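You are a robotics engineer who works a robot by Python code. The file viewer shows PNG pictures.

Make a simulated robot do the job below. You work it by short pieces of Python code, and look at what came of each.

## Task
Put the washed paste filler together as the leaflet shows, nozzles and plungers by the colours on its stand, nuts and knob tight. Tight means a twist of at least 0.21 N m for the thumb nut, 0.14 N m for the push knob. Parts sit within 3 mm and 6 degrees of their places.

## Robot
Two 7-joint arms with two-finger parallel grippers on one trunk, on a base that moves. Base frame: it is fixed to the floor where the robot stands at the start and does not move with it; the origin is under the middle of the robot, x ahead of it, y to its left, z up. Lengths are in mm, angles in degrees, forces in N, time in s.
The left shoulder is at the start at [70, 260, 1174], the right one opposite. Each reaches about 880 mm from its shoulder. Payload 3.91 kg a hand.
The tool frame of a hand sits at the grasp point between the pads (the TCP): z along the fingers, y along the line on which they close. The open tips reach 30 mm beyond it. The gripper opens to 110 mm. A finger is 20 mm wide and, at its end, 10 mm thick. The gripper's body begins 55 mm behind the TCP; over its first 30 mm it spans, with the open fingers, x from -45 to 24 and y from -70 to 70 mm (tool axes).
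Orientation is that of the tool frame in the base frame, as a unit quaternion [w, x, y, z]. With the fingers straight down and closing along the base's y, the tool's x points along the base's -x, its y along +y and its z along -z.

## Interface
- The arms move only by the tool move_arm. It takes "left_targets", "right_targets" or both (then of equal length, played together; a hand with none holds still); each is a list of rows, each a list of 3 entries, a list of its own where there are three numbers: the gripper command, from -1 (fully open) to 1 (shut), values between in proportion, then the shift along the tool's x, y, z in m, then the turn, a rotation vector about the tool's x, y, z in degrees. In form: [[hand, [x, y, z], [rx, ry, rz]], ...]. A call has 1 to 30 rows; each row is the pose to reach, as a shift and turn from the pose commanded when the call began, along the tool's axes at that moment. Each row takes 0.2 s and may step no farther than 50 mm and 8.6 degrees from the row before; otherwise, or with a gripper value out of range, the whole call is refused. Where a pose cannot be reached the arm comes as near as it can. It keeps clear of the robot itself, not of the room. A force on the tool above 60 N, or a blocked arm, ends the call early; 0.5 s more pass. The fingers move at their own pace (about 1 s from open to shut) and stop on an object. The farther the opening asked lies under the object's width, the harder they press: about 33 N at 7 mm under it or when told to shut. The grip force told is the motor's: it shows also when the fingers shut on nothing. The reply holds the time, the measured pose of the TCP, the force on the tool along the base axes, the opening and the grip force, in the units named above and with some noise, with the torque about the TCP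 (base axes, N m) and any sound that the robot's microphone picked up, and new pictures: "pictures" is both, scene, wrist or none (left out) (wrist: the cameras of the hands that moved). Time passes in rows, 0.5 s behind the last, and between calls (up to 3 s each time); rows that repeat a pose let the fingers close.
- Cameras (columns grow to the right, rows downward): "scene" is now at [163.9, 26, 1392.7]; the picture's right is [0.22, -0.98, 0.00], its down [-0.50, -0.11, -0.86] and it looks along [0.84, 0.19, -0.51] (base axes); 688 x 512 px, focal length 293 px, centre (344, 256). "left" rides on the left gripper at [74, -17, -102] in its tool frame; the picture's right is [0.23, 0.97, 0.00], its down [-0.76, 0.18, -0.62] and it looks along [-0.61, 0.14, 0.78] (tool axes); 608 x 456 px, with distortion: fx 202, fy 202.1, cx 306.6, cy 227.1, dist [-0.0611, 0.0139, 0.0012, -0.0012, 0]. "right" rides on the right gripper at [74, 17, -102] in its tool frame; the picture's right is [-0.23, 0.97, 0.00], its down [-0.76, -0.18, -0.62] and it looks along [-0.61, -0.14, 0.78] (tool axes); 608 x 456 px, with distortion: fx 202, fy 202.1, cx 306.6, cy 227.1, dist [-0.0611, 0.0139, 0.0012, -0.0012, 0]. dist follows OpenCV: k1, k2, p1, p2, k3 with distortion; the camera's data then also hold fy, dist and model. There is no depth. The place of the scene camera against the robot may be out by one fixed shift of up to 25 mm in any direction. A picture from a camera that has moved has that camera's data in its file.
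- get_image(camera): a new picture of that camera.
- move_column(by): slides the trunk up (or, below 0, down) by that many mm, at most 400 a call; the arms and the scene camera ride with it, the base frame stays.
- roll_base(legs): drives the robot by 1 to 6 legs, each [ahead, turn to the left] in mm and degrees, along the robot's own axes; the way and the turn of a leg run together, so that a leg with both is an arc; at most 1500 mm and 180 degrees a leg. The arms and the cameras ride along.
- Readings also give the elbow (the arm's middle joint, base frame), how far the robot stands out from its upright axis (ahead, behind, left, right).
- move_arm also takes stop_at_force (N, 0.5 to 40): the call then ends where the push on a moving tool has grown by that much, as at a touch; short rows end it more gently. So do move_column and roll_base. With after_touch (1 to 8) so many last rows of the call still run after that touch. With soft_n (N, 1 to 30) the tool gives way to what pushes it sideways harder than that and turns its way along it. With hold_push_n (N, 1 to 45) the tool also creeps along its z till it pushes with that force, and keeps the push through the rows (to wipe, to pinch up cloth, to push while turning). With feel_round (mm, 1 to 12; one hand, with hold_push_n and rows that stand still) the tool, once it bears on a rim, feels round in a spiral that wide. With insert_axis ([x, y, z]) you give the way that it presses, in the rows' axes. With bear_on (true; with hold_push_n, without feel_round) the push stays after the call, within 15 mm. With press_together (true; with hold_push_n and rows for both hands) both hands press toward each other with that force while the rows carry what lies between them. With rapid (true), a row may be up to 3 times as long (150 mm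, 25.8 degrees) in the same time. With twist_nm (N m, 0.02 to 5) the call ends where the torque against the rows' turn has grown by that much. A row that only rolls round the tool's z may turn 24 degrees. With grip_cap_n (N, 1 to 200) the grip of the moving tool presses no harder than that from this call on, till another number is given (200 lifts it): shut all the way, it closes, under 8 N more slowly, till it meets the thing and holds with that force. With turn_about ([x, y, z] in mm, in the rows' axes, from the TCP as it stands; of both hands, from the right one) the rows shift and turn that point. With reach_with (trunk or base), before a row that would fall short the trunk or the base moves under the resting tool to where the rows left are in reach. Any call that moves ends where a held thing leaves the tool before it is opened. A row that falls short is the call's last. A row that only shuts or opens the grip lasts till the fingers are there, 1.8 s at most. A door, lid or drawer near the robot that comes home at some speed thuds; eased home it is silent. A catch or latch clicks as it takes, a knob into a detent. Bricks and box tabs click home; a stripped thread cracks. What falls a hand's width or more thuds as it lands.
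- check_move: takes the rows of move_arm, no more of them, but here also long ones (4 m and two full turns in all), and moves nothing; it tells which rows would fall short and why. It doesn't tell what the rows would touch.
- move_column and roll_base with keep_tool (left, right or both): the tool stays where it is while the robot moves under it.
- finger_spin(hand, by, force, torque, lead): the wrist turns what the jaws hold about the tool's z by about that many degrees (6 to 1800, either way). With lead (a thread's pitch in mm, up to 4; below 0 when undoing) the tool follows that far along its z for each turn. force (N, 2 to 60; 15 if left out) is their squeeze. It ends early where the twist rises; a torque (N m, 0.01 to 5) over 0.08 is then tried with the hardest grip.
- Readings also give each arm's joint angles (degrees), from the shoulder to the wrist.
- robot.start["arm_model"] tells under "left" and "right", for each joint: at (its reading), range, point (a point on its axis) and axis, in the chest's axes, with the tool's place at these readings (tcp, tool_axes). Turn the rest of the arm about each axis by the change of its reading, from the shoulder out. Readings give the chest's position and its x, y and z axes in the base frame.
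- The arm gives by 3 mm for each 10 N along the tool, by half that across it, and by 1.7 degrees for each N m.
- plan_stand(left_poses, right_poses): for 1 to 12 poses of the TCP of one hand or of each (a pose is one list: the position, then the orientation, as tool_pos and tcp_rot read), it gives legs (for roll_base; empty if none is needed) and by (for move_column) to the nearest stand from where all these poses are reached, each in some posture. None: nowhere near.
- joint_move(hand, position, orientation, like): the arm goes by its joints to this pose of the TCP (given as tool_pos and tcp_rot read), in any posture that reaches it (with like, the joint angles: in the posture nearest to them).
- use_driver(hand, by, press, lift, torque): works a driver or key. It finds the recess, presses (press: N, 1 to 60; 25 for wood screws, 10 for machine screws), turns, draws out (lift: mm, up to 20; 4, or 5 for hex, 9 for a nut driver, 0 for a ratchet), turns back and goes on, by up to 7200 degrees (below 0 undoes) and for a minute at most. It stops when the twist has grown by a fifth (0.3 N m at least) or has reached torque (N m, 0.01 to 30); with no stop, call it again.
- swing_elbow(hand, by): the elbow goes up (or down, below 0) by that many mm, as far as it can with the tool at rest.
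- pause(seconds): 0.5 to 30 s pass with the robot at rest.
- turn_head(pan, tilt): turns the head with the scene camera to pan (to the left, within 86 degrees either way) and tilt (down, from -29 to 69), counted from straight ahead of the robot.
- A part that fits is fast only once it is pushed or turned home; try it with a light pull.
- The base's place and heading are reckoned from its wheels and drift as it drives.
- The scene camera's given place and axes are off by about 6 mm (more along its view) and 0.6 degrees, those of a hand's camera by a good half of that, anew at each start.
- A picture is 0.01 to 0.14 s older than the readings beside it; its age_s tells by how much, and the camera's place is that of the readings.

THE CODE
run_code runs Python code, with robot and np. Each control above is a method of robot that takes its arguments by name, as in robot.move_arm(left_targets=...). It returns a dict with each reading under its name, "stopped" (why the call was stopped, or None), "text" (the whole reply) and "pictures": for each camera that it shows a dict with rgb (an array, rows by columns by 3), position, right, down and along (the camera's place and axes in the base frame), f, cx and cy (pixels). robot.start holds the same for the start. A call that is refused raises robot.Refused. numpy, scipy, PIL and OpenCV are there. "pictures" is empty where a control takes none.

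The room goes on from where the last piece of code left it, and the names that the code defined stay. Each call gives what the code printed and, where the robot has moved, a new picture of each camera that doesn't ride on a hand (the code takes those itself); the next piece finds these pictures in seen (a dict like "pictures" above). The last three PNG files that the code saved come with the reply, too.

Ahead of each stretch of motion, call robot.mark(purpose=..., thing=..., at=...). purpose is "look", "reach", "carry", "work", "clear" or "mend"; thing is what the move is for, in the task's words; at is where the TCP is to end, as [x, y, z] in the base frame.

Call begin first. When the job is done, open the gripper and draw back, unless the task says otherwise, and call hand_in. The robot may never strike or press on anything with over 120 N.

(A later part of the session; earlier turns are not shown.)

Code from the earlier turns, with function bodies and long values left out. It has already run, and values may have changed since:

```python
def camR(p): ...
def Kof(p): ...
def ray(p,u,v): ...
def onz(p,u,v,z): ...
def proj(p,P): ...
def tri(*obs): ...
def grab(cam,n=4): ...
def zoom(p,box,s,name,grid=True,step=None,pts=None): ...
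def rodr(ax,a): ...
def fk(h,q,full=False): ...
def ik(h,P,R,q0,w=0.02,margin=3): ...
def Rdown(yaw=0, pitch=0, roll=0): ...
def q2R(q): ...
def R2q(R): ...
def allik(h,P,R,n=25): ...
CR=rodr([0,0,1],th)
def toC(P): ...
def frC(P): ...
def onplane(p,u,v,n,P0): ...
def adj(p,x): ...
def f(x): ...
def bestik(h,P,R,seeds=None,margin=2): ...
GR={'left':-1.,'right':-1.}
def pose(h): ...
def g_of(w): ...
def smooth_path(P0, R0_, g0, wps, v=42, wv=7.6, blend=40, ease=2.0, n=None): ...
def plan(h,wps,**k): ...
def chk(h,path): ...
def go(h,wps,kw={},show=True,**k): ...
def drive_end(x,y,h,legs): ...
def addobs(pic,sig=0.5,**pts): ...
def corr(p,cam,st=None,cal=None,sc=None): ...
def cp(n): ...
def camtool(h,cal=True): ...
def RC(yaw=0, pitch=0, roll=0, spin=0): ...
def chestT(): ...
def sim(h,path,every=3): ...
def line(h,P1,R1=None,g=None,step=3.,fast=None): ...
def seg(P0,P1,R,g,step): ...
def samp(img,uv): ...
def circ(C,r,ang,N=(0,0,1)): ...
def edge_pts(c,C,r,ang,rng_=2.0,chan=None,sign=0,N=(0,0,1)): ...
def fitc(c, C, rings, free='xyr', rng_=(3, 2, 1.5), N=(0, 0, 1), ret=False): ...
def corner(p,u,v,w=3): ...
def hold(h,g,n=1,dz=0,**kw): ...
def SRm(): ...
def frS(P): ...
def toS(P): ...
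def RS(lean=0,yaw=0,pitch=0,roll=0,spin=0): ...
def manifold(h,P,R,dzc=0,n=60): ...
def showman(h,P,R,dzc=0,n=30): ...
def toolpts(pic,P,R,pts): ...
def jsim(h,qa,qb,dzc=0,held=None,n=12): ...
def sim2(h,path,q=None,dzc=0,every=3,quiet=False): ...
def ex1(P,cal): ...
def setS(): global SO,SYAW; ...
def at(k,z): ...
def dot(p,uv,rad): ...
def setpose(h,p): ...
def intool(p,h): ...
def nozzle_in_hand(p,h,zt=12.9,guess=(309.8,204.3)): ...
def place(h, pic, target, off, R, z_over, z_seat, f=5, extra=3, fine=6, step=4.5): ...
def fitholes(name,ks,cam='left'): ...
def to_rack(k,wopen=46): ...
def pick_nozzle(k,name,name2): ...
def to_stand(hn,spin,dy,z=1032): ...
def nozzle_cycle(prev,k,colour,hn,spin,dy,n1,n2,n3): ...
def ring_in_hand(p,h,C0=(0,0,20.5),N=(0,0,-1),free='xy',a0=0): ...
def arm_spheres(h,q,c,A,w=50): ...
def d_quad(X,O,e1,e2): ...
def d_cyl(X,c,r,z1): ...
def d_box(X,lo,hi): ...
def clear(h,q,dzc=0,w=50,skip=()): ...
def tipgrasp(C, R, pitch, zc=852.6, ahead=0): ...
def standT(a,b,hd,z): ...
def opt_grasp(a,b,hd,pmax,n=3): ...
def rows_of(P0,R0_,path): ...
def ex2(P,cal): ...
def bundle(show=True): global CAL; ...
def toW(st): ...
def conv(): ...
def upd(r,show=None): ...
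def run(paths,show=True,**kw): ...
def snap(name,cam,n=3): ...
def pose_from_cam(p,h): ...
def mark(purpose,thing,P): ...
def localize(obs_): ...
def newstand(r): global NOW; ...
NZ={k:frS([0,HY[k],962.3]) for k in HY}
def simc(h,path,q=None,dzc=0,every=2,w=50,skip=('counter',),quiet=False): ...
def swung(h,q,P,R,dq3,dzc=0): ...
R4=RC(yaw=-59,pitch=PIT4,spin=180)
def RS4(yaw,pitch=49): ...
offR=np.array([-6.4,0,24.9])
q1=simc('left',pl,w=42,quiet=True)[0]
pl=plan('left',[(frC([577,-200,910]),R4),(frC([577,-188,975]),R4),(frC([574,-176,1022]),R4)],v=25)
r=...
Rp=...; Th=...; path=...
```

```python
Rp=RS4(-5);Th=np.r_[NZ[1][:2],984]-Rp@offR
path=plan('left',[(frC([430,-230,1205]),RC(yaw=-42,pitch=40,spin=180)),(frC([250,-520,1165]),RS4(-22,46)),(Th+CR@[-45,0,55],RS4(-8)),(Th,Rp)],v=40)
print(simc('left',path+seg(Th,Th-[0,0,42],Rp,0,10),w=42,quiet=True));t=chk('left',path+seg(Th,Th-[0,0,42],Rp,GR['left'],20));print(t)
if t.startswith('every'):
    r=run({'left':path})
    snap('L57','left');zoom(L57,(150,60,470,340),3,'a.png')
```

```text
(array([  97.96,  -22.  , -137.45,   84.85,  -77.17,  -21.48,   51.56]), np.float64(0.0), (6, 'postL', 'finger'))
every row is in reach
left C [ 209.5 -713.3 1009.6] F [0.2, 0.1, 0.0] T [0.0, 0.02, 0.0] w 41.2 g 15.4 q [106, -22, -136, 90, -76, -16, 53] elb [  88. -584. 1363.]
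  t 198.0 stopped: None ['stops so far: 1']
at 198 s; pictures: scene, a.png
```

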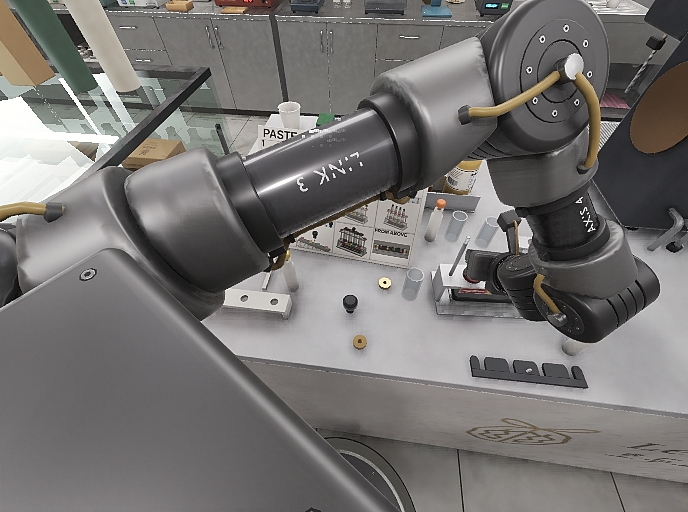

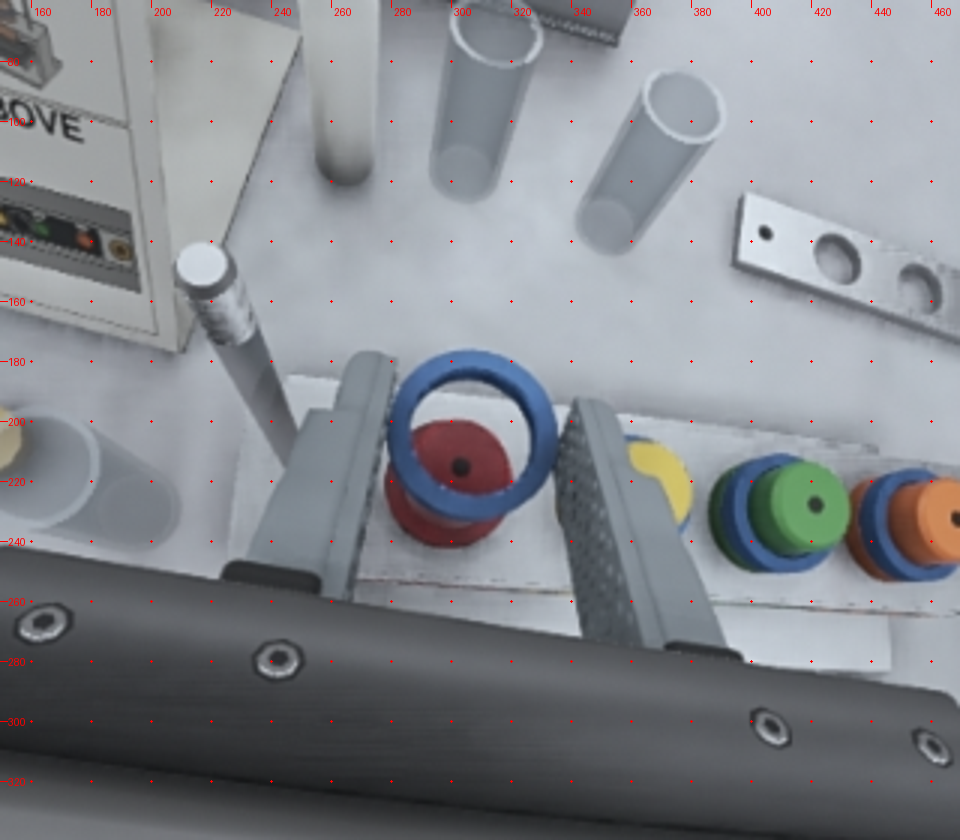

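```python
c=cp('L57');P,R=pose_from_cam(L57,'left')
uv=dot(L57,(303,215.5),4.5);Bd=onz(c,*uv,962.3);print(uv,toS(Bd),toS(NZ[1]))
uv3=dot(L57,(421.5,228),4);print(toS(onz(c,*uv3,962.3)),toS(NZ[3]))
Nt=R4.T@[0,0,1.];print(Nt)
ct=intool(L57,'left')
BR=[-1,0,1]
j=fitc(ct,offR+Nt*3.75,[dict(r=21,chan=BR,sign=-1),dict(r=15.7,chan=BR,sign=1)],free='xyr',N=Nt,rng_=(3,2,1.5));print(j['C'],j['r'],j['mad'])
j55=fitc(intool(L55,'left'),offR+Nt*3.75,[dict(r=21,chan=BR,sign=-1),dict(r=15.7,chan=BR,sign=1)],free='xyr',N=Nt,rng_=(3,2,1.5));print(j55['C'],j55['r'],j55['mad'])
Cw=P+R@j['C'];print('ring top centre',toS(Cw),'normal',R@Nt,'TCP',toS(P))
zoom(L57,(260,160,360,260),9,'a.png',pts=j['out'])
```

```text
[303.05 215.67] [ -1.59  85.99 962.3 ] [  0.    86.64 962.3 ]
[ -0.63 -29.79 962.3 ] [ -0.   -28.88 962.3 ]
[ 0.75 -0.   -0.66]
[-3.4  -0.06 22.44] [20.64 15.13] 0.1797303772944201
[-3.57 -0.   22.44] [20.88 15.25] 0.1649241065730097
ring top centre [  0.66  87.25 991.72] normal [-0.  0.  1.] TCP [ -14.01   88.44 1009.  ]
at 198 s; pictures: a.png
```

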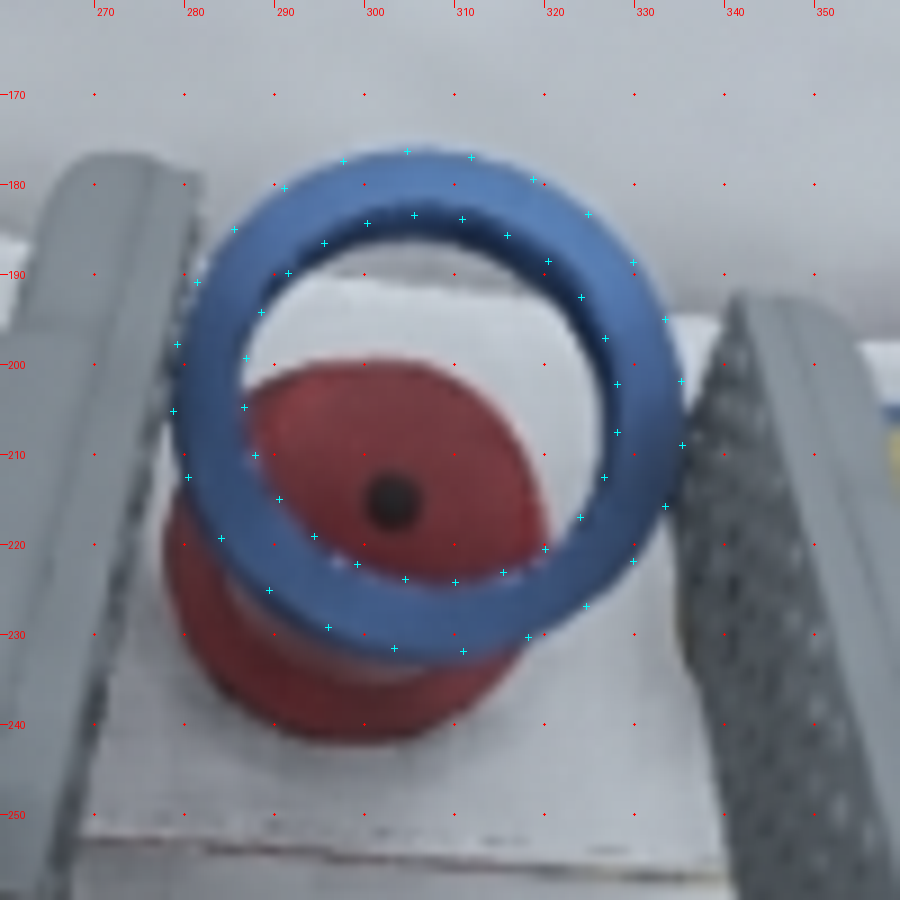

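```python
def silfit(c,C,ro,ri,hgt,chan,so=-1,free='xy',span=55,rng_=(3,2,1.5)):
    d=np.array(c['position'])-C;a0=np.degrees(np.arctan2(d[1],d[0]));near=np.arange(-span,span+1,3.)+a0;far=near+180
    return fitc(c,C,[dict(r=ro,dz=-hgt,chan=chan,sign=so,ang=near),dict(r=ro,chan=chan,sign=so,ang=far),dict(r=ri,chan=chan,sign=-so,ang=near),dict(r=ri,dz=-hgt,chan=chan,sign=-so,ang=far)],free=free,rng_=rng_)
j=silfit(c,Cw,21,15.9,7.5,BR,span=80);print(toS(j['C']),j['mad'],j['n'])
j2=silfit(c,Cw,21,15.9,7.5,BR,span=80,free='xyz');print(toS(j2['C']),j2['mad'],j2['n'])
zoom(L57,(260,160,360,260),9,'a.png',pts=j['out'])
```

```text
[  1.26  86.83 991.72] 0.42477195816424584 [54, 52, 53, 31]
[  1.89  86.52 988.55] 0.17577790086418488 [54, 54, 54, 25]
at 198 s; pictures: a.png
```

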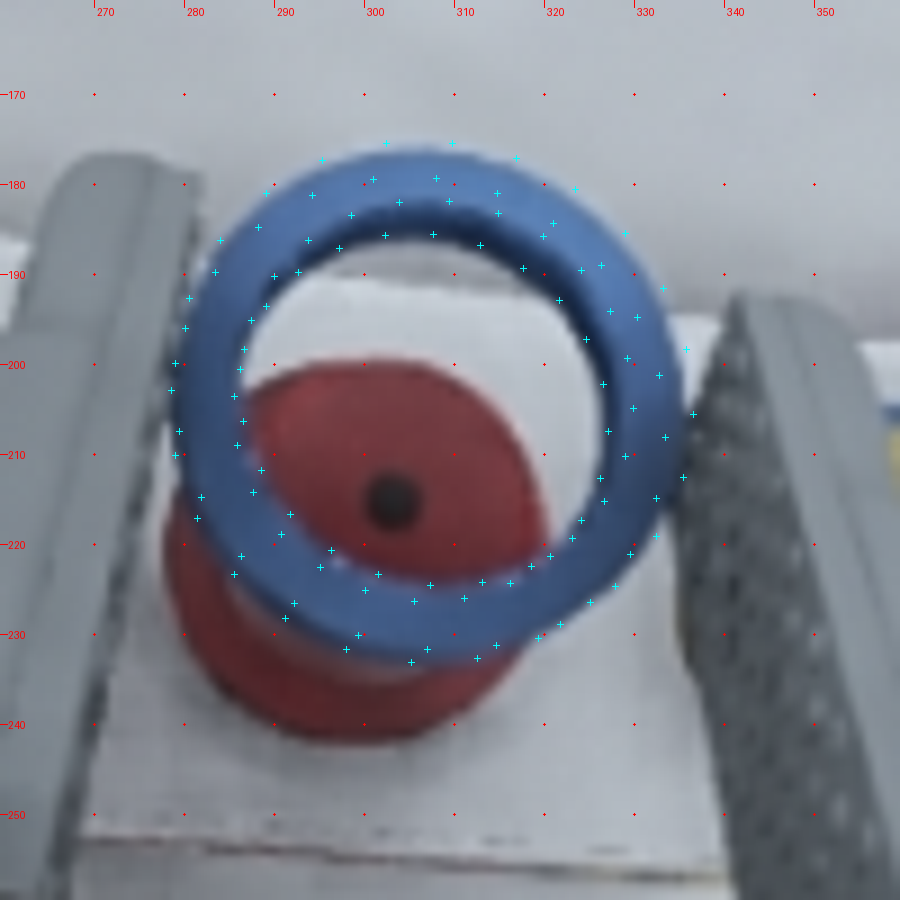

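```python
P,R=setpose('left',L57)
Cr=np.array(j['C']);d=Bd-Cr;T=P+np.r_[d[:2],974-Cr[2]]
r=run({'left':line('left',T,R,step=4.5)},stop_at_force=4)
snap('L58','left');c=cp('L58');P,R=pose_from_cam(L58,'left')
uv=dot(L58,proj(c,Bd),5);Bd2=onz(c,*uv,962.3)
offT=pose_from_cam(L57,'left')[1].T@(Cr-pose_from_cam(L57,'left')[0])
j=silfit(c,P+R@offT,21,15.9,7.5,BR,span=80);print(toS(j['C']),j['mad'],toS(Bd2),toS(P))
zoom(L58,(260,160,360,260),9,'a.png',pts=j['out'])
```

```text
left C [ 206.5 -714.8  990.2] F [0.3, -0.2, -0.3] T [0.0, 0.02, 0.01] w 41.2 g 14.7 q [101, -21, -135, 87, -79, -20, 52] elb [  91. -582. 1338.]
  t 199.3 stopped: None ['stops so far: 1']
[ -1.55  85.55 972.84] 0.4350631492354325 [ -1.92  85.88 962.3 ] [-16.76  87.33 990.14]
at 199 s; pictures: scene, a.png
```

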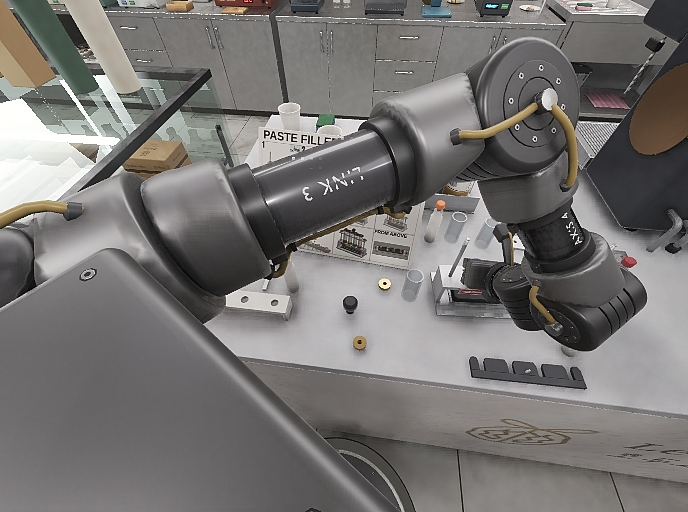

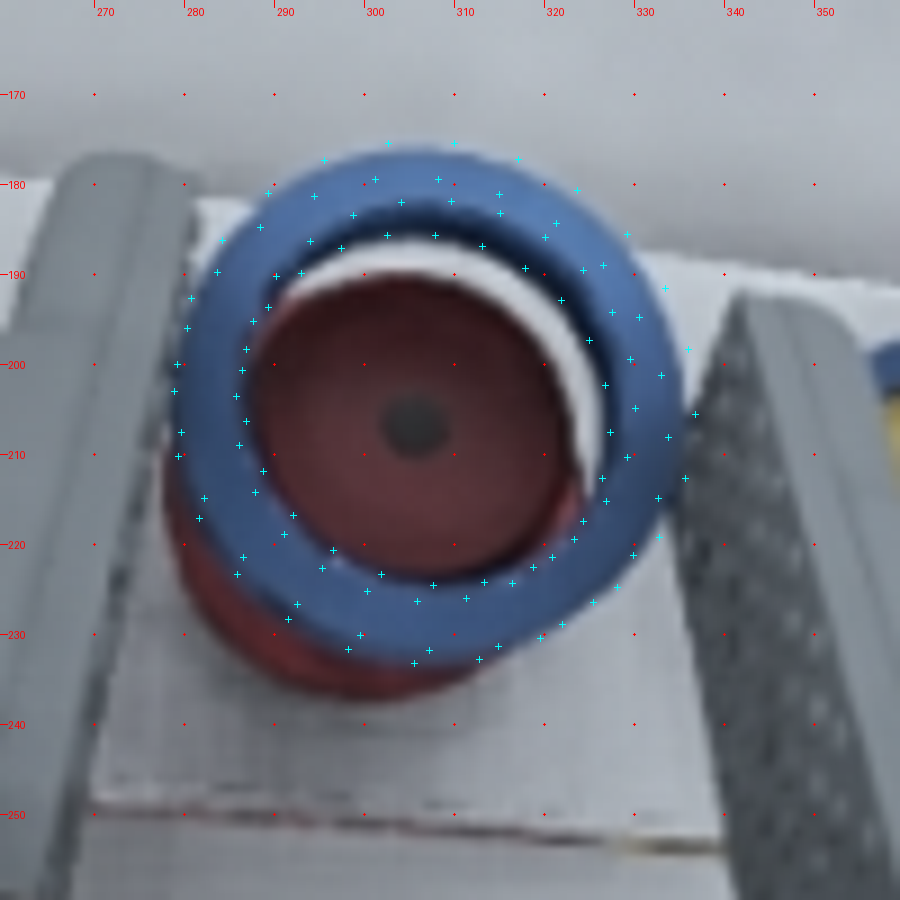

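```python
P,R=setpose('left',L58);d=Bd2-j['C'];xy=P[:2]+d[:2]
zs=P[2]-(j['C'][2]-947.5)
pl=seg(P,np.r_[xy,P[2]-3],R,GR['left'],1.5)+seg(np.r_[xy,P[2]-3],np.r_[xy,zs+5],R,GR['left'],3)+seg(np.r_[xy,zs+5],np.r_[xy,zs-3],R,GR['left'],1.4)
r=run({'left':pl},stop_at_force=3.5);print('seat',zs,toS(r['left_tool_pos']))
snap('L59','left');zoom(L59,(200,120,420,300),4,'a.png',grid=False)
```

```text
left C [ 204.7 -715.3  966.2] F [1.2, 0.3, 1.2] T [0.02, -0.07, 0.01] w 41.2 g 15.1 q [97, -22, -137, 84, -78, -22, 51] elb [  94. -583. 1317.]
  t 202.9 stopped: stopped in row 15 (left hand): the force on the tool changed by as much as was asked; the commanded pose now lies on the row's line, as far along as t ['stops so far: 1']
seat 964.7989112265047 [-18.87  85.75 966.2 ]
at 203 s; pictures: scene, a.png
```

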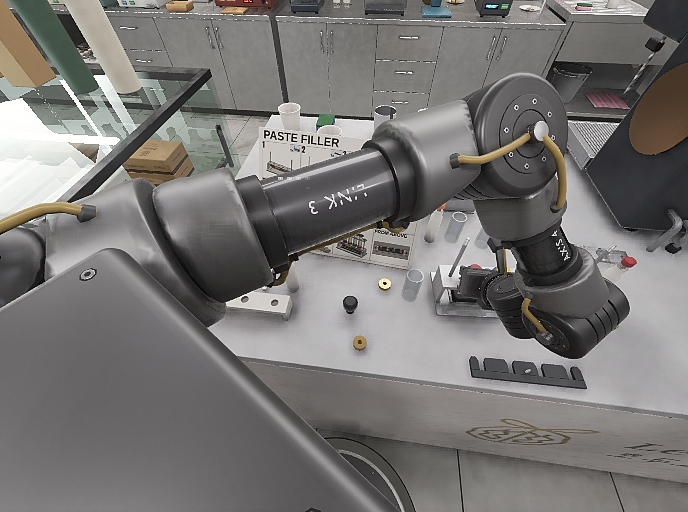

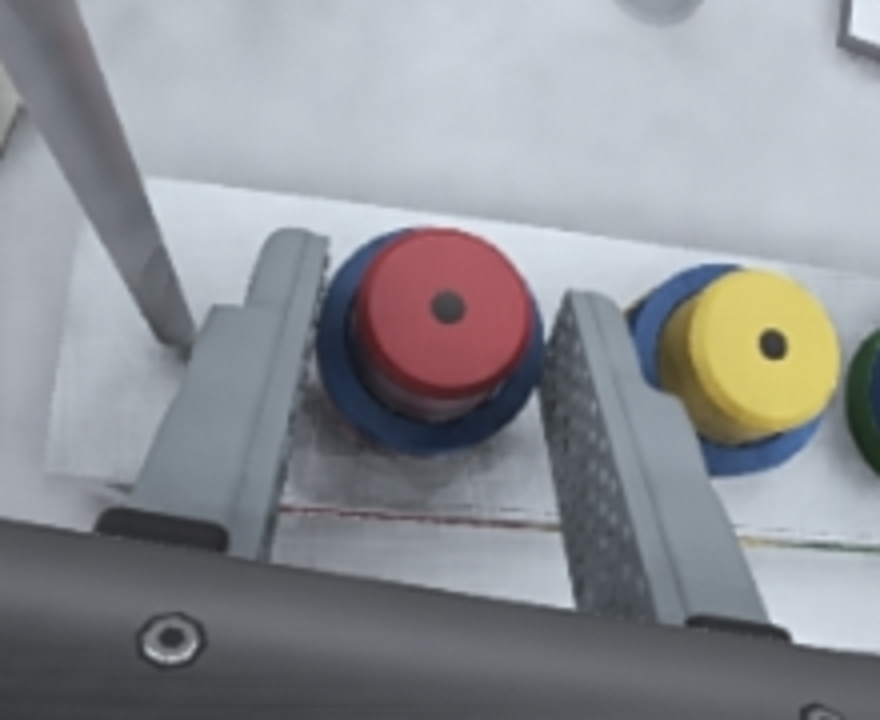

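```python
print([j_['range'] for j_ in robot.start['arm_model']['left']['joints']] if 'joints' in robot.start['arm_model']['left'] else robot.start['arm_model']['left'].keys())
P,R=pose('left');b1=at('b1',936.5)
back=P-R[:,2]*55
for pitch in (0,12):
  for spin in (180,210,240,270,300,330,0):
    Rb=RC(yaw=25,pitch=pitch,spin=spin-25)
    p1=seg(P,back,R,0,12)+smooth_path(back,R,0,[(frC([160,-560,1130]),RS4(-10,35)),(frC([250,-150,1110]),Rb),(b1+[0,0,70],Rb),(b1+[0,0,3],Rb)],v=42)
    q,e,mc=simc('left',p1,w=52,skip=('counter','b1','postL'),quiet=True)
    Rh=RC(yaw=-45,pitch=pitch,spin=spin+45)
    out=[]
    for ds in (0,-45,-90):
        Rh=RC(yaw=-45,pitch=pitch,spin=spin+45+ds)
        p2=smooth_path(b1+[0,0,3],Rb,0,[(b1+[0,0,100],Rb),(frC([230,-200,1130]),Rb),(np.r_[NZ[1][:2],1130]+CR@[-40,40,0],Rh),(np.r_[NZ[1][:2],1035],Rh)],v=42)
        q2,e2,mc2=simc('left',p2,q=q,w=38,skip=('counter','b1'),quiet=True);out.append((ds,len(p2),e2,mc2[:2],q2.round().astype(int).tolist()))
    print(pitch,spin,len(p1),e,mc,q.round());[print('     ',o) for o in out]
```

```text
dict_keys(['at', 'range', 'point', 'axis', 'slides', 'tcp', 'tool_axes'])
0 180 27 48.7 (34, 'case', 'j6') [ 121.   84. -146.   90.  -65.    3.  -55.]
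      (0, 23, np.float64(41.8), (0, 'postL'), [109, -3, -130, 75, -54, 28, 21])
      (-45, 23, np.float64(41.8), (2, 'postL'), [109, -3, -132, 75, -52, 29, -23])
      (-90, 24, np.float64(41.7), (21, 'postL'), [110, -4, -133, 76, -50, 30, -67])
0 210 27 48.7 (21, 'case', 'camera') [ 121.   84. -146.   90.  -65.    3.  -25.]
      (0, 23, np.float64(41.9), (11, 'postL'), [109, -3, -130, 75, -54, 28, 51])
      (-45, 23, np.float64(41.9), (-4, 'postL'), [109, -3, -132, 75, -52, 29, 7])
      (-90, 24, np.float64(41.8), (8, 'postL'), [110, -4, -133, 76, -50, 30, -37])
0 240 27 48.7 (-2, 'case', 'camera') [ 121.   84. -146.   90.  -65.    3.    5.]
      (0, 23, np.float64(41.9), (-2, 'case'), [109, -3, -130, 75, -54, 28, 81])
      (-45, 23, np.float64(41.9), (-2, 'case'), [109, -3, -132, 75, -52, 29, 37])
      (-90, 24, np.float64(41.8), (-3, 'postL'), [110, -4, -133, 76, -50, 30, -7])
0 270 31 50.2 (-4, 'case', 'camera') [ 121.   84. -146.   90.  -65.    3.   35.]
      (0, 23, np.float64(41.9), (-4, 'case'), [109, -3, -130, 75, -54, 28, 111])
      (-45, 23, np.float64(41.9), (-4, 'case'), [109, -3, -132, 75, -52, 29, 67])
      (-90, 24, np.float64(41.8), (-4, 'case'), [110, -4, -133, 76, -50, 30, 23])
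0 300 34 50.5 (15, 'case', 'camera') [ 121.   84. -146.   90.  -65.    3.   65.]
      (0, 23, np.float64(41.9), (8, 'postL'), [109, -3, -130, 75, -54, 28, 141])
      (-45, 23, np.float64(41.9), (15, 'case'), [109, -3, -132, 75, -52, 29, 97])
      (-90, 24, np.float64(41.8), (11, 'postL'), [110, -4, -133, 76, -50, 30, 53])
0 330 38 51.0 (34, 'case', 'j6') [ 121.   84. -146.   90.  -65.    3.   95.]
      (0, 23, np.float64(41.9), (-3, 'postL'), [100, 1, -110, 68, -75, 16, 159])
      (-45, 23, np.float64(41.9), (14, 'postL'), [110, -3, -132, 75, -52, 29, 127])
      (-90, 24, np.float64(41.8), (24, 'postL'), [110, -4, -133, 76, -50, 30, 83])
0 0 40 178.6 (63, 'pY', 'housing') [ 114.   70. -146.  126.  -75.  -24. -171.]
      (0, 23, np.float64(177.6), (0, 'postL'), [105, -1, -122, 72, -64, 24, -165])
      (-45, 23, np.float64(177.6), (26, 'postL'), [121, -11, -146, 91, -28, 25, -171])
      (-90, 24, np.float64(248.3), (66, 'pY'), [133, -22, -146, 113, -22, 5, -171])
12 180 27 52.9 (44, 'case', 'housing') [  90.   90. -110.  100.  -64.  -14.  -51.]
      (0, 23, np.float64(161.9), (44, 'case'), [-65, 146, 58, 115, -44, -1, 19])
      (-45, 23, np.float64(161.9), (44, 'case'), [-65, 146, 58, 115, -44, -1, -26])
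      (-90, 24, np.float64(161.9), (44, 'case'), [-65, 146, 58, 115, -44, -1, -71])
12 210 27 53.0 (32, 'case', 'camera') [  90.   90. -110.  100.  -64.  -14.  -21.]
      (0, 23, np.float64(161.8), (32, 'case'), [-65, 146, 58, 115, -44, -1, 49])
      (-45, 23, np.float64(161.9), (32, 'case'), [-65, 146, 58, 115, -44, -1, 4])
      (-90, 24, np.float64(161.9), (32, 'case'), [-65, 146, 58, 115, -44, -1, -41])
12 240 27 53.0 (9, 'case', 'camera') [  90.   90. -110.  100.  -64.  -14.    9.]
      (0, 23, np.float64(161.8), (9, 'case'), [-65, 146, 58, 115, -44, -1, 79])
      (-45, 23, np.float64(161.8), (9, 'case'), [-65, 146, 58, 115, -44, -1, 34])
      (-90, 24, np.float64(161.9), (9, 'case'), [-65, 146, 58, 115, -44, -1, -11])
12 270 30 54.2 (6, 'case', 'camera') [  92.   90. -112.  100.  -64.  -14.   39.]
      (0, 23, np.float64(161.9), (6, 'case'), [-65, 146, 58, 115, -44, -1, 109])
      (-45, 23, np.float64(161.8), (6, 'case'), [-65, 146, 58, 115, -44, -1, 64])
      (-90, 24, np.float64(161.9), (6, 'case'), [-65, 146, 58, 115, -44, -1, 19])
12 300 34 55.0 (25, 'case', 'camera') [  93.   90. -113.  100.  -64.  -14.   69.]
      (0, 23, np.float64(161.9), (25, 'case'), [-65, 146, 58, 115, -44, -1, 139])
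      (-45, 23, np.float64(161.8), (25, 'case'), [-65, 146, 58, 115, -44, -1, 94])
      (-90, 24, np.float64(161.8), (25, 'case'), [-65, 146, 58, 115, -44, -1, 49])
12 330 38 55.4 (44, 'case', 'housing') [  93.   90. -114.  100.  -64.  -14.   99.]
      (0, 23, np.float64(161.9), (44, 'case'), [-65, 146, 58, 115, -44, -1, 169])
      (-45, 23, np.float64(161.9), (44, 'case'), [-65, 146, 58, 115, -44, -1, 124])
      (-90, 24, np.float64(161.8), (44, 'case'), [-65, 146, 58, 115, -44, -1, 79])
12 0 41 144.8 (70, 'b2', 'finger') [ 111.   70. -146.  126.  -77.  -35. -171.]
      (0, 23, np.float64(143.8), (-1, 'postL'), [108, 3, -124, 87, -54, 9, -154])
      (-45, 23, np.float64(143.8), (14, 'postL'), [122, -11, -146, 97, -29, 10, -171])
      (-90, 24, np.float64(209.3), (66, 'postL'), [123, -22, -140, 125, -50, -27, -171])
at 203 s; pictures: none, as the robot has not moved
```

```python
print(robot.start['arm_model']['left']['range']);print(chestT()[0],toC(chestT()[0]))
for dz in (0,60,120):
  for pitch in (0,15):
    Rb=RC(yaw=25,pitch=pitch,spin=180-25)
    b_=back+[0,0,dz]
    p1=seg(P,back,R,0,12)
    q,e,mc=simc('left',p1,w=52,skip=('counter','b1','postL'),quiet=True)
    p1=smooth_path(b_,R,0,[(frC([200,-540,1120+dz*.3]),RS4(-10,40)),(frC([260,-150,1100]),RC(yaw=15,pitch=20,spin=170)),(b1+[0,0,70],Rb),(b1+[0,0,3],Rb)],v=42)
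    print('dz',dz,'pitch',pitch);print(simc('left',p1,q=q,dzc=dz,w=52,skip=('counter','b1','postL'),every=4))
```

```text
[[-66.0, 170.0], [-23.0, 147.0], [-147.0, 147.0], [2.0, 144.0], [-84.0, 84.0], [-115.0, 115.0], [-172.0, 172.0]]
[ 276.75   17.79 1295.7 ] [-313.3  -457.97 1295.7 ]
dz 0 pitch 0
0 [ 165. -706. 1008.] err 7.3 [ 104.  -22. -130.   95.  -83.  -19.   59.] elb [  86. -582. 1357.] [(83, 'b2', 'finger'), (160, 'leaf', 'finger')]
4 [ 191. -582. 1092.] err 0.0 [ 119.   -3. -126.  128.  -81.  -19.   63.] elb [ 149. -481. 1459.] [(133, 'b2', 'finger'), (168, 'leaf', 'finger')]
8 [ 217. -430. 1114.] err 10.2 [ 134.   15. -146.  143.  -59.  -22.   48.] elb [ 165. -342. 1535.] [(136, 'pY', 'finger'), (163, 'leaf', 'finger')]
12 [ 242. -269. 1106.] err 12.5 [ 142.   60. -146.  143.  -75.  -16.   15.] elb [ 168.  -70. 1441.] [(104, 'pY', 'finger'), (148, 'leaf', 'finger')]
16 [ 277. -125. 1072.] err 43.5 [ 144.   84. -146.  117.  -83.  -10.  -25.] elb [ 116.   26. 1325.] [(88, 'leaf', 'finger'), (92, 'case', 'elbow')]
20 [317. -67. 950.] err 0.0 [ 124.   85. -146.   90.  -68.    3.  -55.] elb [ 119.   25. 1303.] [(34, 'case', 'j6'), (79, 'leaf', 'finger')]
21 [317. -67. 940.] err 0.0 [ 121.   84. -146.   90.  -65.    3.  -55.] elb [ 122.   22. 1303.] [(34, 'case', 'j6'), (76, 'leaf', 'finger')]
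(array([ 121.29,   84.25, -146.  ,   89.87,  -65.16,    3.07,  -54.61]), np.float64(45.6), (34, 'case', 'j6'))
dz 0 pitch 15
0 [ 165. -706. 1008.] err 7.3 [ 104.  -22. -130.   95.  -83.  -19.   59.] elb [  86. -582. 1357.] [(83, 'b2', 'finger'), (160, 'leaf', 'finger')]
4 [ 191. -582. 1092.] err 0.0 [ 119.   -3. -126.  128.  -81.  -19.   63.] elb [ 149. -481. 1459.] [(133, 'b2', 'finger'), (168, 'leaf', 'finger')]
8 [ 217. -430. 1114.] err 10.2 [ 134.   15. -146.  143.  -59.  -22.   48.] elb [ 165. -342. 1535.] [(136, 'pY', 'finger'), (163, 'leaf', 'finger')]
12 [ 242. -269. 1106.] err 12.5 [ 142.   60. -146.  143.  -75.  -16.   15.] elb [ 168.  -70. 1441.] [(104, 'pY', 'finger'), (148, 'leaf', 'finger')]
16 [ 277. -125. 1072.] err 44.7 [ 143.   84. -146.  121.  -83.  -16.  -22.] elb [ 115.   26. 1323.] [(86, 'leaf', 'finger'), (90, 'case', 'elbow')]
20 [317. -67. 950.] err 0.0 [ 110.   92. -128.  103.  -66.  -18.  -50.] elb [  86.   48. 1281.] [(45, 'case', 'housing'), (78, 'leaf', 'finger')]
21 [317. -67. 940.] err 0.0 [ 109.   92. -130.  102.  -63.  -18.  -51.] elb [  89.   46. 1282.] [(45, 'case', 'housing'), (76, 'leaf', 'finger')]
(array([ 109.1 ,   91.5 , -129.69,  102.29,  -63.49,  -18.36,  -50.6 ]), np.float64(46.0), (45, 'case', 'housing'))
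dz 60 pitch 0
0 [ 165. -705. 1066.] err 6.7 [ 103.  -22. -131.   95.  -83.  -19.   59.] elb [  86. -582. 1416.] [(128, 'b2', 'finger'), (185, 'pG', 'finger')]
4 [ 195. -564. 1127.] err 0.0 [ 115.   -2. -129.  130.  -81.  -23.   65.] elb [ 161. -479. 1500.] [(167, 'b2', 'finger'), (184, 'leaf', 'finger')]
8 [ 221. -401. 1124.] err 9.9 [ 124.   22. -146.  143.  -64.  -31.   48.] elb [ 210. -322. 1534.] [(129, 'pY', 'finger'), (166, 'leaf', 'finger')]
12 [ 247. -237. 1108.] err 0.0 [ 133.   69. -146.  142.  -76.  -26.   10.] elb [ 167.  -38. 1441.] [(108, 'pY', 'finger'), (157, 'leaf', 'finger')]
16 [ 293. -102. 1046.] err 0.0 [ 107.   92. -116.  109.  -77.  -11.  -41.] elb [  88.   47. 1347.] [(75, 'case', 'housing'), (108, 'leaf', 'finger')]
20 [317. -67. 940.] err 0.0 [  91.   81. -126.   85.  -55.    3.  -55.] elb [ 138.    8. 1339.] [(34, 'case', 'j6'), (76, 'leaf', 'finger')]
(array([  90.58,   81.46, -125.78,   85.06,  -54.9 ,    2.96,  -54.91]), np.float64(13.8), (34, 'case', 'j6'))
dz 60 pitch 15
0 [ 165. -705. 1066.] err 6.7 [ 103.  -22. -131.   95.  -83.  -19.   59.] elb [  86. -582. 1416.] [(128, 'b2', 'finger'), (185, 'pG', 'finger')]
4 [ 195. -564. 1127.] err 0.0 [ 115.   -2. -129.  130.  -81.  -23.   65.] elb [ 161. -479. 1500.] [(167, 'b2', 'finger'), (184, 'leaf', 'finger')]
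8 [ 221. -401. 1124.] err 9.9 [ 124.   22. -146.  143.  -64.  -31.   48.] elb [ 210. -322. 1534.] [(129, 'pY', 'finger'), (166, 'leaf', 'finger')]
12 [ 247. -237. 1108.] err 0.0 [ 133.   69. -146.  142.  -76.  -26.   10.] elb [ 167.  -38. 1441.] [(108, 'pY', 'finger'), (157, 'leaf', 'finger')]
16 [ 293. -102. 1046.] err 0.0 [ 108.   94. -118.  115.  -76.  -21.  -37.] elb [  79.   53. 1343.] [(80, 'case', 'housing'), (106, 'leaf', 'finger')]
20 [317. -67. 940.] err 0.0 [  95.   86. -131.   98.  -47.  -18.  -51.] elb [ 114.   28. 1339.] [(45, 'case', 'housing'), (76, 'leaf', 'finger')]
(array([  94.55,   86.05, -131.14,   97.61,  -47.17,  -17.8 ,  -50.59]), np.float64(13.8), (45, 'case', 'housing'))
dz 120 pitch 0
0 [ 165. -704. 1124.] err 6.6 [ 103.  -22. -131.   95.  -83.  -19.   59.] elb [  87. -582. 1474.] [(180, 'b2', 'finger'), (201, 'postR', 'finger')]
4 [ 196. -556. 1151.] err 0.0 [ 111.   -3. -133.  129.  -80.  -28.   66.] elb [ 169. -487. 1529.] [(192, 'b2', 'finger'), (195, 'leaf', 'finger')]
8 [ 222. -394. 1135.] err 0.0 [ 111.   25. -141.  143.  -76.  -39.   54.] elb [ 241. -319. 1518.] [(135, 'pY', 'finger'), (179, 'leaf', 'finger')]
12 [ 247. -233. 1112.] err 0.0 [ 119.   70. -143.  137.  -69.  -36.    5.] elb [ 177.  -40. 1464.] [(112, 'pY', 'finger'), (159, 'leaf', 'finger')]
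16 [ 293. -101. 1045.] err 0.0 [ 120.   88. -145.  105.  -61.  -12.  -43.] elb [ 103.   36. 1408.] [(74, 'case', 'housing'), (108, 'leaf', 'finger')]
20 [317. -67. 940.] err 0.0 [  90.   73. -146.   80.  -35.    8.  -48.] elb [ 172.  -30. 1390.] [(32, 'case', 'j6'), (76, 'leaf', 'finger')]
(array([  89.93,   72.58, -145.54,   79.85,  -34.81,    8.37,  -47.76]), np.float64(6.6), (32, 'case', 'j6'))
dz 120 pitch 15
0 [ 165. -704. 1124.] err 6.6 [ 103.  -22. -131.   95.  -83.  -19.   59.] elb [  87. -582. 1474.] [(180, 'b2', 'finger'), (201, 'postR', 'finger')]
4 [ 196. -556. 1151.] err 0.0 [ 111.   -3. -133.  129.  -80.  -28.   66.] elb [ 169. -487. 1529.] [(192, 'b2', 'finger'), (195, 'leaf', 'finger')]
8 [ 222. -394. 1135.] err 0.0 [ 111.   25. -141.  143.  -76.  -39.   54.] elb [ 241. -319. 1518.] [(135, 'pY', 'finger'), (179, 'leaf', 'finger')]
12 [ 247. -233. 1112.] err 0.0 [ 119.   70. -143.  137.  -69.  -36.    5.] elb [ 177.  -40. 1464.] [(112, 'pY', 'finger'), (159, 'leaf', 'finger')]
16 [ 293. -101. 1045.] err 0.0 [ 120.   91. -146.  111.  -60.  -25.  -41.] elb [  93.   44. 1400.] [(79, 'case', 'housing'), (105, 'leaf', 'finger')]
20 [317. -67. 940.] err 0.0 [  91.   77. -146.   91.  -29.  -15.  -46.] elb [ 154.   -9. 1391.] [(45, 'case', 'housing'), (76, 'leaf', 'finger')]
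(array([  90.71,   76.69, -146.  ,   91.26,  -29.34,  -14.88,  -46.12]), np.float64(6.6), (45, 'case', 'housing'))
at 203 s; pictures: none, as the robot has not moved
```

```python
PB=35
def RB(yaw,pitch=PB): return RC(yaw=yaw,pitch=pitch,spin=180)
offB=np.array([0,0,12.])   # point on the barrel's axis, 13 mm under its rim, in the tool frame
def bgrasp(top,R,depth=13): return np.array(top)-[0,0,depth]-R@offB
b1=at('b1',936.5);Rb=RB(18);Gb=bgrasp(b1,Rb);Hb=Gb+[0,0,45]-Rb[:,2]*5
Rh=RS(yaw=-8,pitch=PB,spin=180);Gh=bgrasp(np.r_[NZ[1][:2],1032.5],Rh)
back=P-R[:,2]*30+[0,0,8]
p1=seg(P,back,R,0,10)+smooth_path(back,R,0,[(frC([195,-660,1110]),RS4(-14,44)),(frC([270,-500,1130]),RB(-20,40)),(frC([325,-300,1090]),RB(-8,35)),(Hb+CR@[0,-20,30],RB(12)),(Hb,Rb)],v=42)
q,e,mc=simc('left',p1+seg(Hb,Gb,Rb,0,15),w=52,skip=('counter','b1'),every=2);print(len(p1),e,mc);print(chk('left',p1))
p2=smooth_path(Gb,Rb,0,[(Gb+[0,0,60],Rb),(frC([325,-300,1100]),RB(-8,35)),(frC([275,-500,1150]),RB(-20,38)),(Gh+CR@[0,15,125],Rh),(Gh+[0,0,35],Rh)],v=42)
print(simc('left',p2+seg(Gh+[0,0,35],Gh,Rh,0,12),q=q,w=38,skip=('counter','b1'),every=2))
```

```text
0 [ 199. -715.  973.] err 0.0 [  98.  -22. -135.   85.  -80.  -22.   52.] elb [  91. -583. 1321.] [(6, 'postL', 'finger'), (70, 'b2', 'finger')]
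2 [ 188. -715.  987.] err 0.0 [  99.  -22. -132.   87.  -83.  -21.   54.] elb [  90. -584. 1329.] [(13, 'postL', 'finger'), (76, 'b2', 'finger')]
4 [ 183. -710. 1003.] err 0.0 [ 102.  -21. -131.   91.  -83.  -20.   55.] elb [  91. -581. 1346.] [(14, 'postL', 'finger'), (82, 'b2', 'finger')]
6 [ 190. -680. 1068.] err 0.0 [ 112.  -13. -125.  107.  -82.  -19.   53.] elb [ 121. -537. 1413.] [(7, 'postL', 'finger'), (117, 'b2', 'finger')]
8 [ 210. -628. 1113.] err 0.0 [ 118.   -0. -122.  120.  -80.  -21.   47.] elb [ 157. -468. 1462.] [(35, 'postL', 'finger'), (155, 'b2', 'finger')]
10 [ 244. -555. 1123.] err 0.0 [ 121.   15. -124.  130.  -76.  -27.   36.] elb [ 200. -372. 1471.] [(83, 'postL', 'finger'), (135, 'leaf', 'finger')]
12 [ 275. -480. 1125.] err 0.0 [ 122.   33. -126.  135.  -73.  -29.   20.] elb [ 222. -260. 1458.] [(116, 'leaf', 'finger'), (124, 'strut', 'finger')]
14 [ 297. -403. 1111.] err 0.0 [ 123.   47. -129.  136.  -72.  -31.   11.] elb [ 219. -169. 1431.] [(99, 'leaf', 'finger'), (106, 'strut', 'finger')]
16 [ 317. -325. 1095.] err 0.0 [ 125.   62. -131.  134.  -71.  -31.   -3.] elb [ 193.  -79. 1393.] [(83, 'leaf', 'finger'), (90, 'strut', 'finger')]
18 [ 321. -248. 1071.] err 0.0 [ 127.   76. -133.  132.  -73.  -33.  -11.] elb [ 152.  -11. 1347.] [(76, 'leaf', 'finger'), (89, 'strut', 'finger')]
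20 [ 314. -171. 1042.] err 0.0 [ 128.   91. -133.  130.  -75.  -37.  -21.] elb [  94.   43. 1289.] [(57, 'case', 'elbow'), (71, 'leaf', 'finger')]
22 [ 309.  -98. 1010.] err 0.0 [ 128.  104. -131.  123.  -73.  -40.  -32.] elb [  33.   72. 1238.] [(5, 'case', 'elbow'), (76, 'leaf', 'finger')]
24 [308. -70. 982.] err 0.0 [ 127.  107. -135.  119.  -68.  -43.  -35.] elb [  19.   76. 1226.] [(-6, 'case', 'elbow'), (86, 'leaf', 'finger')]
26 [309. -70. 958.] err 0.0 [ 128.  107. -141.  117.  -60.  -45.  -39.] elb [  18.   76. 1222.] [(-10, 'case', 'elbow'), (79, 'leaf', 'finger')]
28 [310. -69. 933.] err 0.0 [ 125.  105. -146.  114.  -49.  -45.  -43.] elb [  25.   74. 1230.] [(-1, 'case', 'elbow'), (74, 'leaf', 'finger')]
25 2.4 (-12, 'case', 'elbow')
every row is in reach
0 [310. -69. 944.] err 0.0 [ 125.  105. -143.  115.  -53.  -45.  -41.] elb [  23.   75. 1230.] [(-1, 'case', 'elbow'), (83, 'leaf', 'finger')]
2 [ 312.  -92. 1001.] err 0.0 [ 125.  102. -132.  122.  -71.  -42.  -30.] elb [  39.   71. 1245.] [(13, 'case', 'elbow'), (80, 'leaf', 'finger')]
4 [ 316. -164. 1037.] err 0.0 [ 125.   90. -132.  128.  -75.  -38.  -18.] elb [  97.   41. 1291.] [(58, 'case', 'elbow'), (67, 'leaf', 'finger')]
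6 [ 321. -239. 1072.] err 0.0 [ 125.   77. -130.  132.  -75.  -33.  -10.] elb [ 149.   -6. 1340.] [(76, 'leaf', 'finger'), (89, 'strut', 'finger')]
8 [ 320. -314. 1103.] err 0.0 [ 125.   65. -128.  133.  -74.  -29.   -4.] elb [ 187.  -66. 1385.] [(87, 'leaf', 'finger'), (93, 'strut', 'finger')]
10 [ 302. -392. 1123.] err 0.0 [ 124.   51. -125.  135.  -74.  -27.    8.] elb [ 214. -147. 1426.] [(103, 'leaf', 'finger'), (110, 'strut', 'finger')]
12 [ 283. -470. 1142.] err 0.0 [ 123.   37. -121.  133.  -74.  -24.   15.] elb [ 221. -230. 1457.] [(121, 'leaf', 'finger'), (130, 'strut', 'finger')]
14 [ 261. -548. 1151.] err 0.0 [ 122.   22. -118.  126.  -76.  -19.   25.] elb [ 209. -326. 1476.] [(115, 'postL', 'finger'), (137, 'leaf', 'finger')]
16 [ 237. -627. 1153.] err 0.0 [ 121.    8. -116.  113.  -78.  -11.   32.] elb [ 179. -417. 1477.] [(75, 'postL', 'finger'), (154, 'leaf', 'finger')]
18 [ 219. -693. 1138.] err 0.0 [ 117.   -3. -116.   98.  -80.   -5.   34.] elb [ 147. -485. 1457.] [(58, 'postL', 'finger'), (177, 'leaf', 'finger')]
20 [ 217. -711. 1074.] err 0.0 [ 110.   -7. -120.   92.  -77.  -10.   35.] elb [ 146. -515. 1409.] [(8, 'postL', 'finger'), (139, 'b2', 'finger')]
22 [ 217. -713. 1053.] err 0.0 [ 108.   -8. -121.   91.  -76.  -12.   35.] elb [ 147. -520. 1393.] [(7, 'postL', 'finger'), (122, 'b2', 'finger')]
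24 [ 217. -713. 1029.] err 0.0 [ 105.   -9. -123.   90.  -75.  -14.   35.] elb [ 148. -525. 1376.] [(7, 'postL', 'finger'), (105, 'b2', 'finger')]
(array([ 105.16,   -8.71, -122.72,   90.02,  -74.83,  -13.95,   35.02]), np.float64(0.0), (-1, 'case', 'elbow'))
at 203 s; pictures: scene
```

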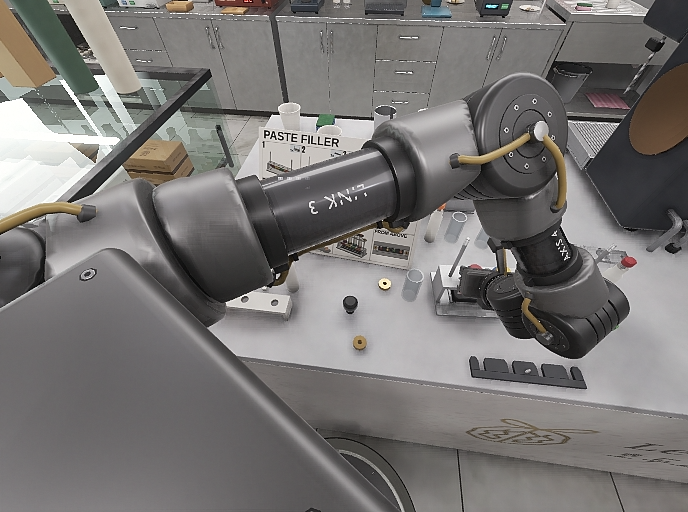

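```python
back=P-R[:,2]*38+[0,0,4]
q0=simc('left',seg(P,back,R,0,10),w=47,quiet=True)[0]
for yb in (18,28):
    Rb=RB(yb);Gb=bgrasp(b1,Rb);Hb=Gb+[0,0,42]
    p1=smooth_path(back+[0,0,110],R,0,[(frC([260,-500,1130]),RB(-20,40)),(frC([320,-300,1090]),RB(-2,35)),(Hb+CR@[0,-25,35],RB(yb-5)),(Hb,Rb)],v=42)
    q,e,mc=simc('left',p1+seg(Hb,Gb,Rb,0,15),q=q0,dzc=110,w=52,skip=('counter','b1'),every=3);print(len(p1),e,mc)
p2=smooth_path(Gb,Rb,0,[(Gb+[0,0,60],Rb),(frC([320,-300,1110]),RB(-2,35)),(frC([275,-500,1150]),RB(-20,38)),(Gh+CR@[0,10,125],Rh),(Gh+[0,0,35],Rh)],v=42)
print(simc('left',p2+seg(Gh+[0,0,35],Gh,Rh,0,12),q=q,dzc=110,w=38,skip=('counter','b1'),every=3))
```

```text
0 [ 180. -705. 1106.] err 0.0 [ 101.  -22. -132.   93.  -83.  -21.   57.] elb [  90. -582. 1453.] [(36, 'postL', 'finger'), (163, 'b2', 'finger')]
3 [ 221. -599. 1119.] err 0.0 [ 107.   -3. -135.  118.  -77.  -34.   54.] elb [ 173. -494. 1492.] [(47, 'postL', 'finger'), (151, 'leaf', 'finger')]
6 [ 265. -483. 1125.] err 0.0 [ 110.   24. -138.  130.  -64.  -46.   26.] elb [ 242. -326. 1503.] [(125, 'leaf', 'finger'), (133, 'strut', 'finger')]
9 [ 300. -365. 1103.] err 0.0 [ 110.   46. -142.  130.  -57.  -47.    8.] elb [ 241. -181. 1478.] [(99, 'leaf', 'finger'), (106, 'strut', 'finger')]
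12 [ 318. -248. 1070.] err 0.0 [ 111.   68. -146.  125.  -47.  -48.  -13.] elb [ 188.  -52. 1437.] [(76, 'leaf', 'finger'), (90, 'strut', 'finger')]
15 [ 312. -132. 1025.] err 0.0 [ 107.   89. -146.  117.  -33.  -46.  -38.] elb [  98.   40. 1389.] [(66, 'leaf', 'finger'), (108, 'case', 'housing')]
18 [310. -69. 975.] err 0.0 [  94.   88. -146.  108.  -17.  -43.  -39.] elb [  98.   39. 1382.] [(43, 'case', 'j5'), (84, 'leaf', 'finger')]
21 [310. -69. 933.] err 0.0 [  82.   80. -146.  102.   -7.  -42.  -36.] elb [ 134.   10. 1369.] [(34, 'case', 'j5'), (74, 'leaf', 'finger')]
19 0.0 (34, 'case', 'j5')
0 [ 180. -705. 1106.] err 0.0 [ 101.  -22. -132.   92.  -83.  -21.   57.] elb [  90. -582. 1453.] [(36, 'postL', 'finger'), (163, 'b2', 'finger')]
3 [ 221. -599. 1119.] err 0.0 [ 107.   -3. -135.  118.  -77.  -34.   54.] elb [ 173. -495. 1492.] [(47, 'postL', 'finger'), (151, 'leaf', 'finger')]
6 [ 265. -483. 1125.] err 0.0 [ 110.   24. -138.  130.  -64.  -46.   26.] elb [ 242. -326. 1503.] [(125, 'leaf', 'finger'), (133, 'strut', 'finger')]
9 [ 300. -366. 1103.] err 0.0 [ 110.   46. -142.  130.  -57.  -47.    8.] elb [ 241. -182. 1478.] [(99, 'leaf', 'finger'), (106, 'strut', 'finger')]
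12 [ 318. -249. 1070.] err 0.0 [ 110.   66. -146.  125.  -50.  -48.   -7.] elb [ 196.  -63. 1441.] [(75, 'leaf', 'finger'), (88, 'strut', 'finger')]
15 [ 313. -133. 1025.] err 0.0 [ 106.   83. -146.  117.  -41.  -49.  -19.] elb [ 128.   17. 1399.] [(62, 'leaf', 'finger'), (115, 'case', 'finger')]
18 [311. -70. 975.] err 0.0 [  95.   83. -146.  107.  -29.  -46.  -19.] elb [ 125.   18. 1386.] [(53, 'case', 'finger'), (84, 'leaf', 'finger')]
21 [311. -70. 933.] err 0.0 [  84.   76. -146.  101.  -19.  -45.  -17.] elb [ 153.   -9. 1369.] [(53, 'case', 'finger'), (75, 'leaf', 'finger')]
19 0.0 (36, 'postL', 'finger')
0 [311. -70. 944.] err 0.0 [  86.   78. -146.  103.  -21.  -46.  -18.] elb [ 146.   -2. 1374.] [(59, 'case', 'finger'), (84, 'leaf', 'finger')]
3 [ 313. -128. 1022.] err 0.0 [  99.   83. -138.  116.  -43.  -49.  -17.] elb [ 127.   18. 1393.] [(66, 'leaf', 'finger'), (112, 'case', 'housing')]
6 [ 318. -238. 1079.] err 0.0 [ 106.   71. -135.  125.  -58.  -47.   -6.] elb [ 182.  -42. 1423.] [(80, 'leaf', 'finger'), (91, 'strut', 'finger')]
9 [ 308. -353. 1121.] err 0.0 [ 108.   53. -132.  130.  -66.  -44.    6.] elb [ 232. -141. 1463.] [(103, 'leaf', 'finger'), (110, 'strut', 'finger')]
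12 [ 281. -472. 1144.] err 0.0 [ 108.   34. -127.  129.  -69.  -41.   16.] elb [ 249. -267. 1490.] [(123, 'leaf', 'finger'), (132, 'strut', 'finger')]
15 [ 249. -591. 1152.] err 0.0 [ 107.   12. -122.  117.  -76.  -29.   33.] elb [ 219. -409. 1502.] [(88, 'postL', 'finger'), (145, 'leaf', 'finger')]
18 [ 219. -697. 1139.] err 0.0 [ 103.   -5. -119.   93.  -78.  -18.   35.] elb [ 164. -510. 1477.] [(59, 'postL', 'finger'), (179, 'leaf', 'finger')]
21 [ 217. -713. 1064.] err 0.0 [  95.   -9. -124.   83.  -74.  -22.   32.] elb [ 153. -532. 1418.] [(9, 'postL', 'finger'), (131, 'b2', 'finger')]
24 [ 217. -713. 1029.] err 0.0 [  91.  -10. -127.   80.  -71.  -24.   31.] elb [ 149. -536. 1392.] [(7, 'postL', 'finger'), (105, 'b2', 'finger')]
(array([  90.69,  -10.28, -126.79,   79.74,  -70.85,  -23.87,   30.87]), np.float64(0.0), (7, 'postL', 'finger'))
at 203 s; pictures: none, as the robot has not moved
```

```python
P,R=setpose('left',L59)
back=P-R[:,2]*38+[0,0,4]
mark('clear','ring',back+[0,0,110])
g=g_of(46.5)
r=run({'left':[(P,R,g),(P,R,g)]+seg(P,back,R,g,10)})
snap('L60','left');zoom(L60,(150,60,470,340),3,'a.png',grid=False)
r=upd(robot.move_column(by=110),'left')
Rb=RB(28);Gb=bgrasp(b1,Rb);Hb=Gb+[0,0,42]
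p1=plan('left',[(frC([260,-500,1130]),RB(-20,40),g_of(54)),(frC([320,-300,1090]),RB(-2,35)),(Hb+CR@[0,-25,35],RB(23)),(Hb,Rb)],v=42)
t=chk('left',p1);print(t,simc('left',p1,w=54,skip=('counter','b1'),quiet=True))
```

```text
left C [ 175.1 -714.6  996.1] F [0.1, 1.3, 0.6] T [0.05, -0.03, -0.01] w 46.2 g 0.0 q [101, -23, -132, 90, -83, -19, 56] elb [  81. -591. 1339.]
  t 205.0 stopped: None ['stops so far: 1']
left C [ 176.7 -715.  1104.1] F [0.1, 0.4, 0.4] T [0.0, 0.0, 0.0] w 46.2 g 0.1 q [101, -24, -132, 90, -83, -19, 56] elb [  82. -589. 1449.]
  t 206.9 stopped: None ['stops so far: 1']
every row is in reach (array([  94.77,   83.4 , -146.  ,  107.34,  -28.44,  -46.51,  -19.76]), np.float64(0.0), (35, 'postL', 'finger'))
at 207 s; pictures: scene, a.png
```

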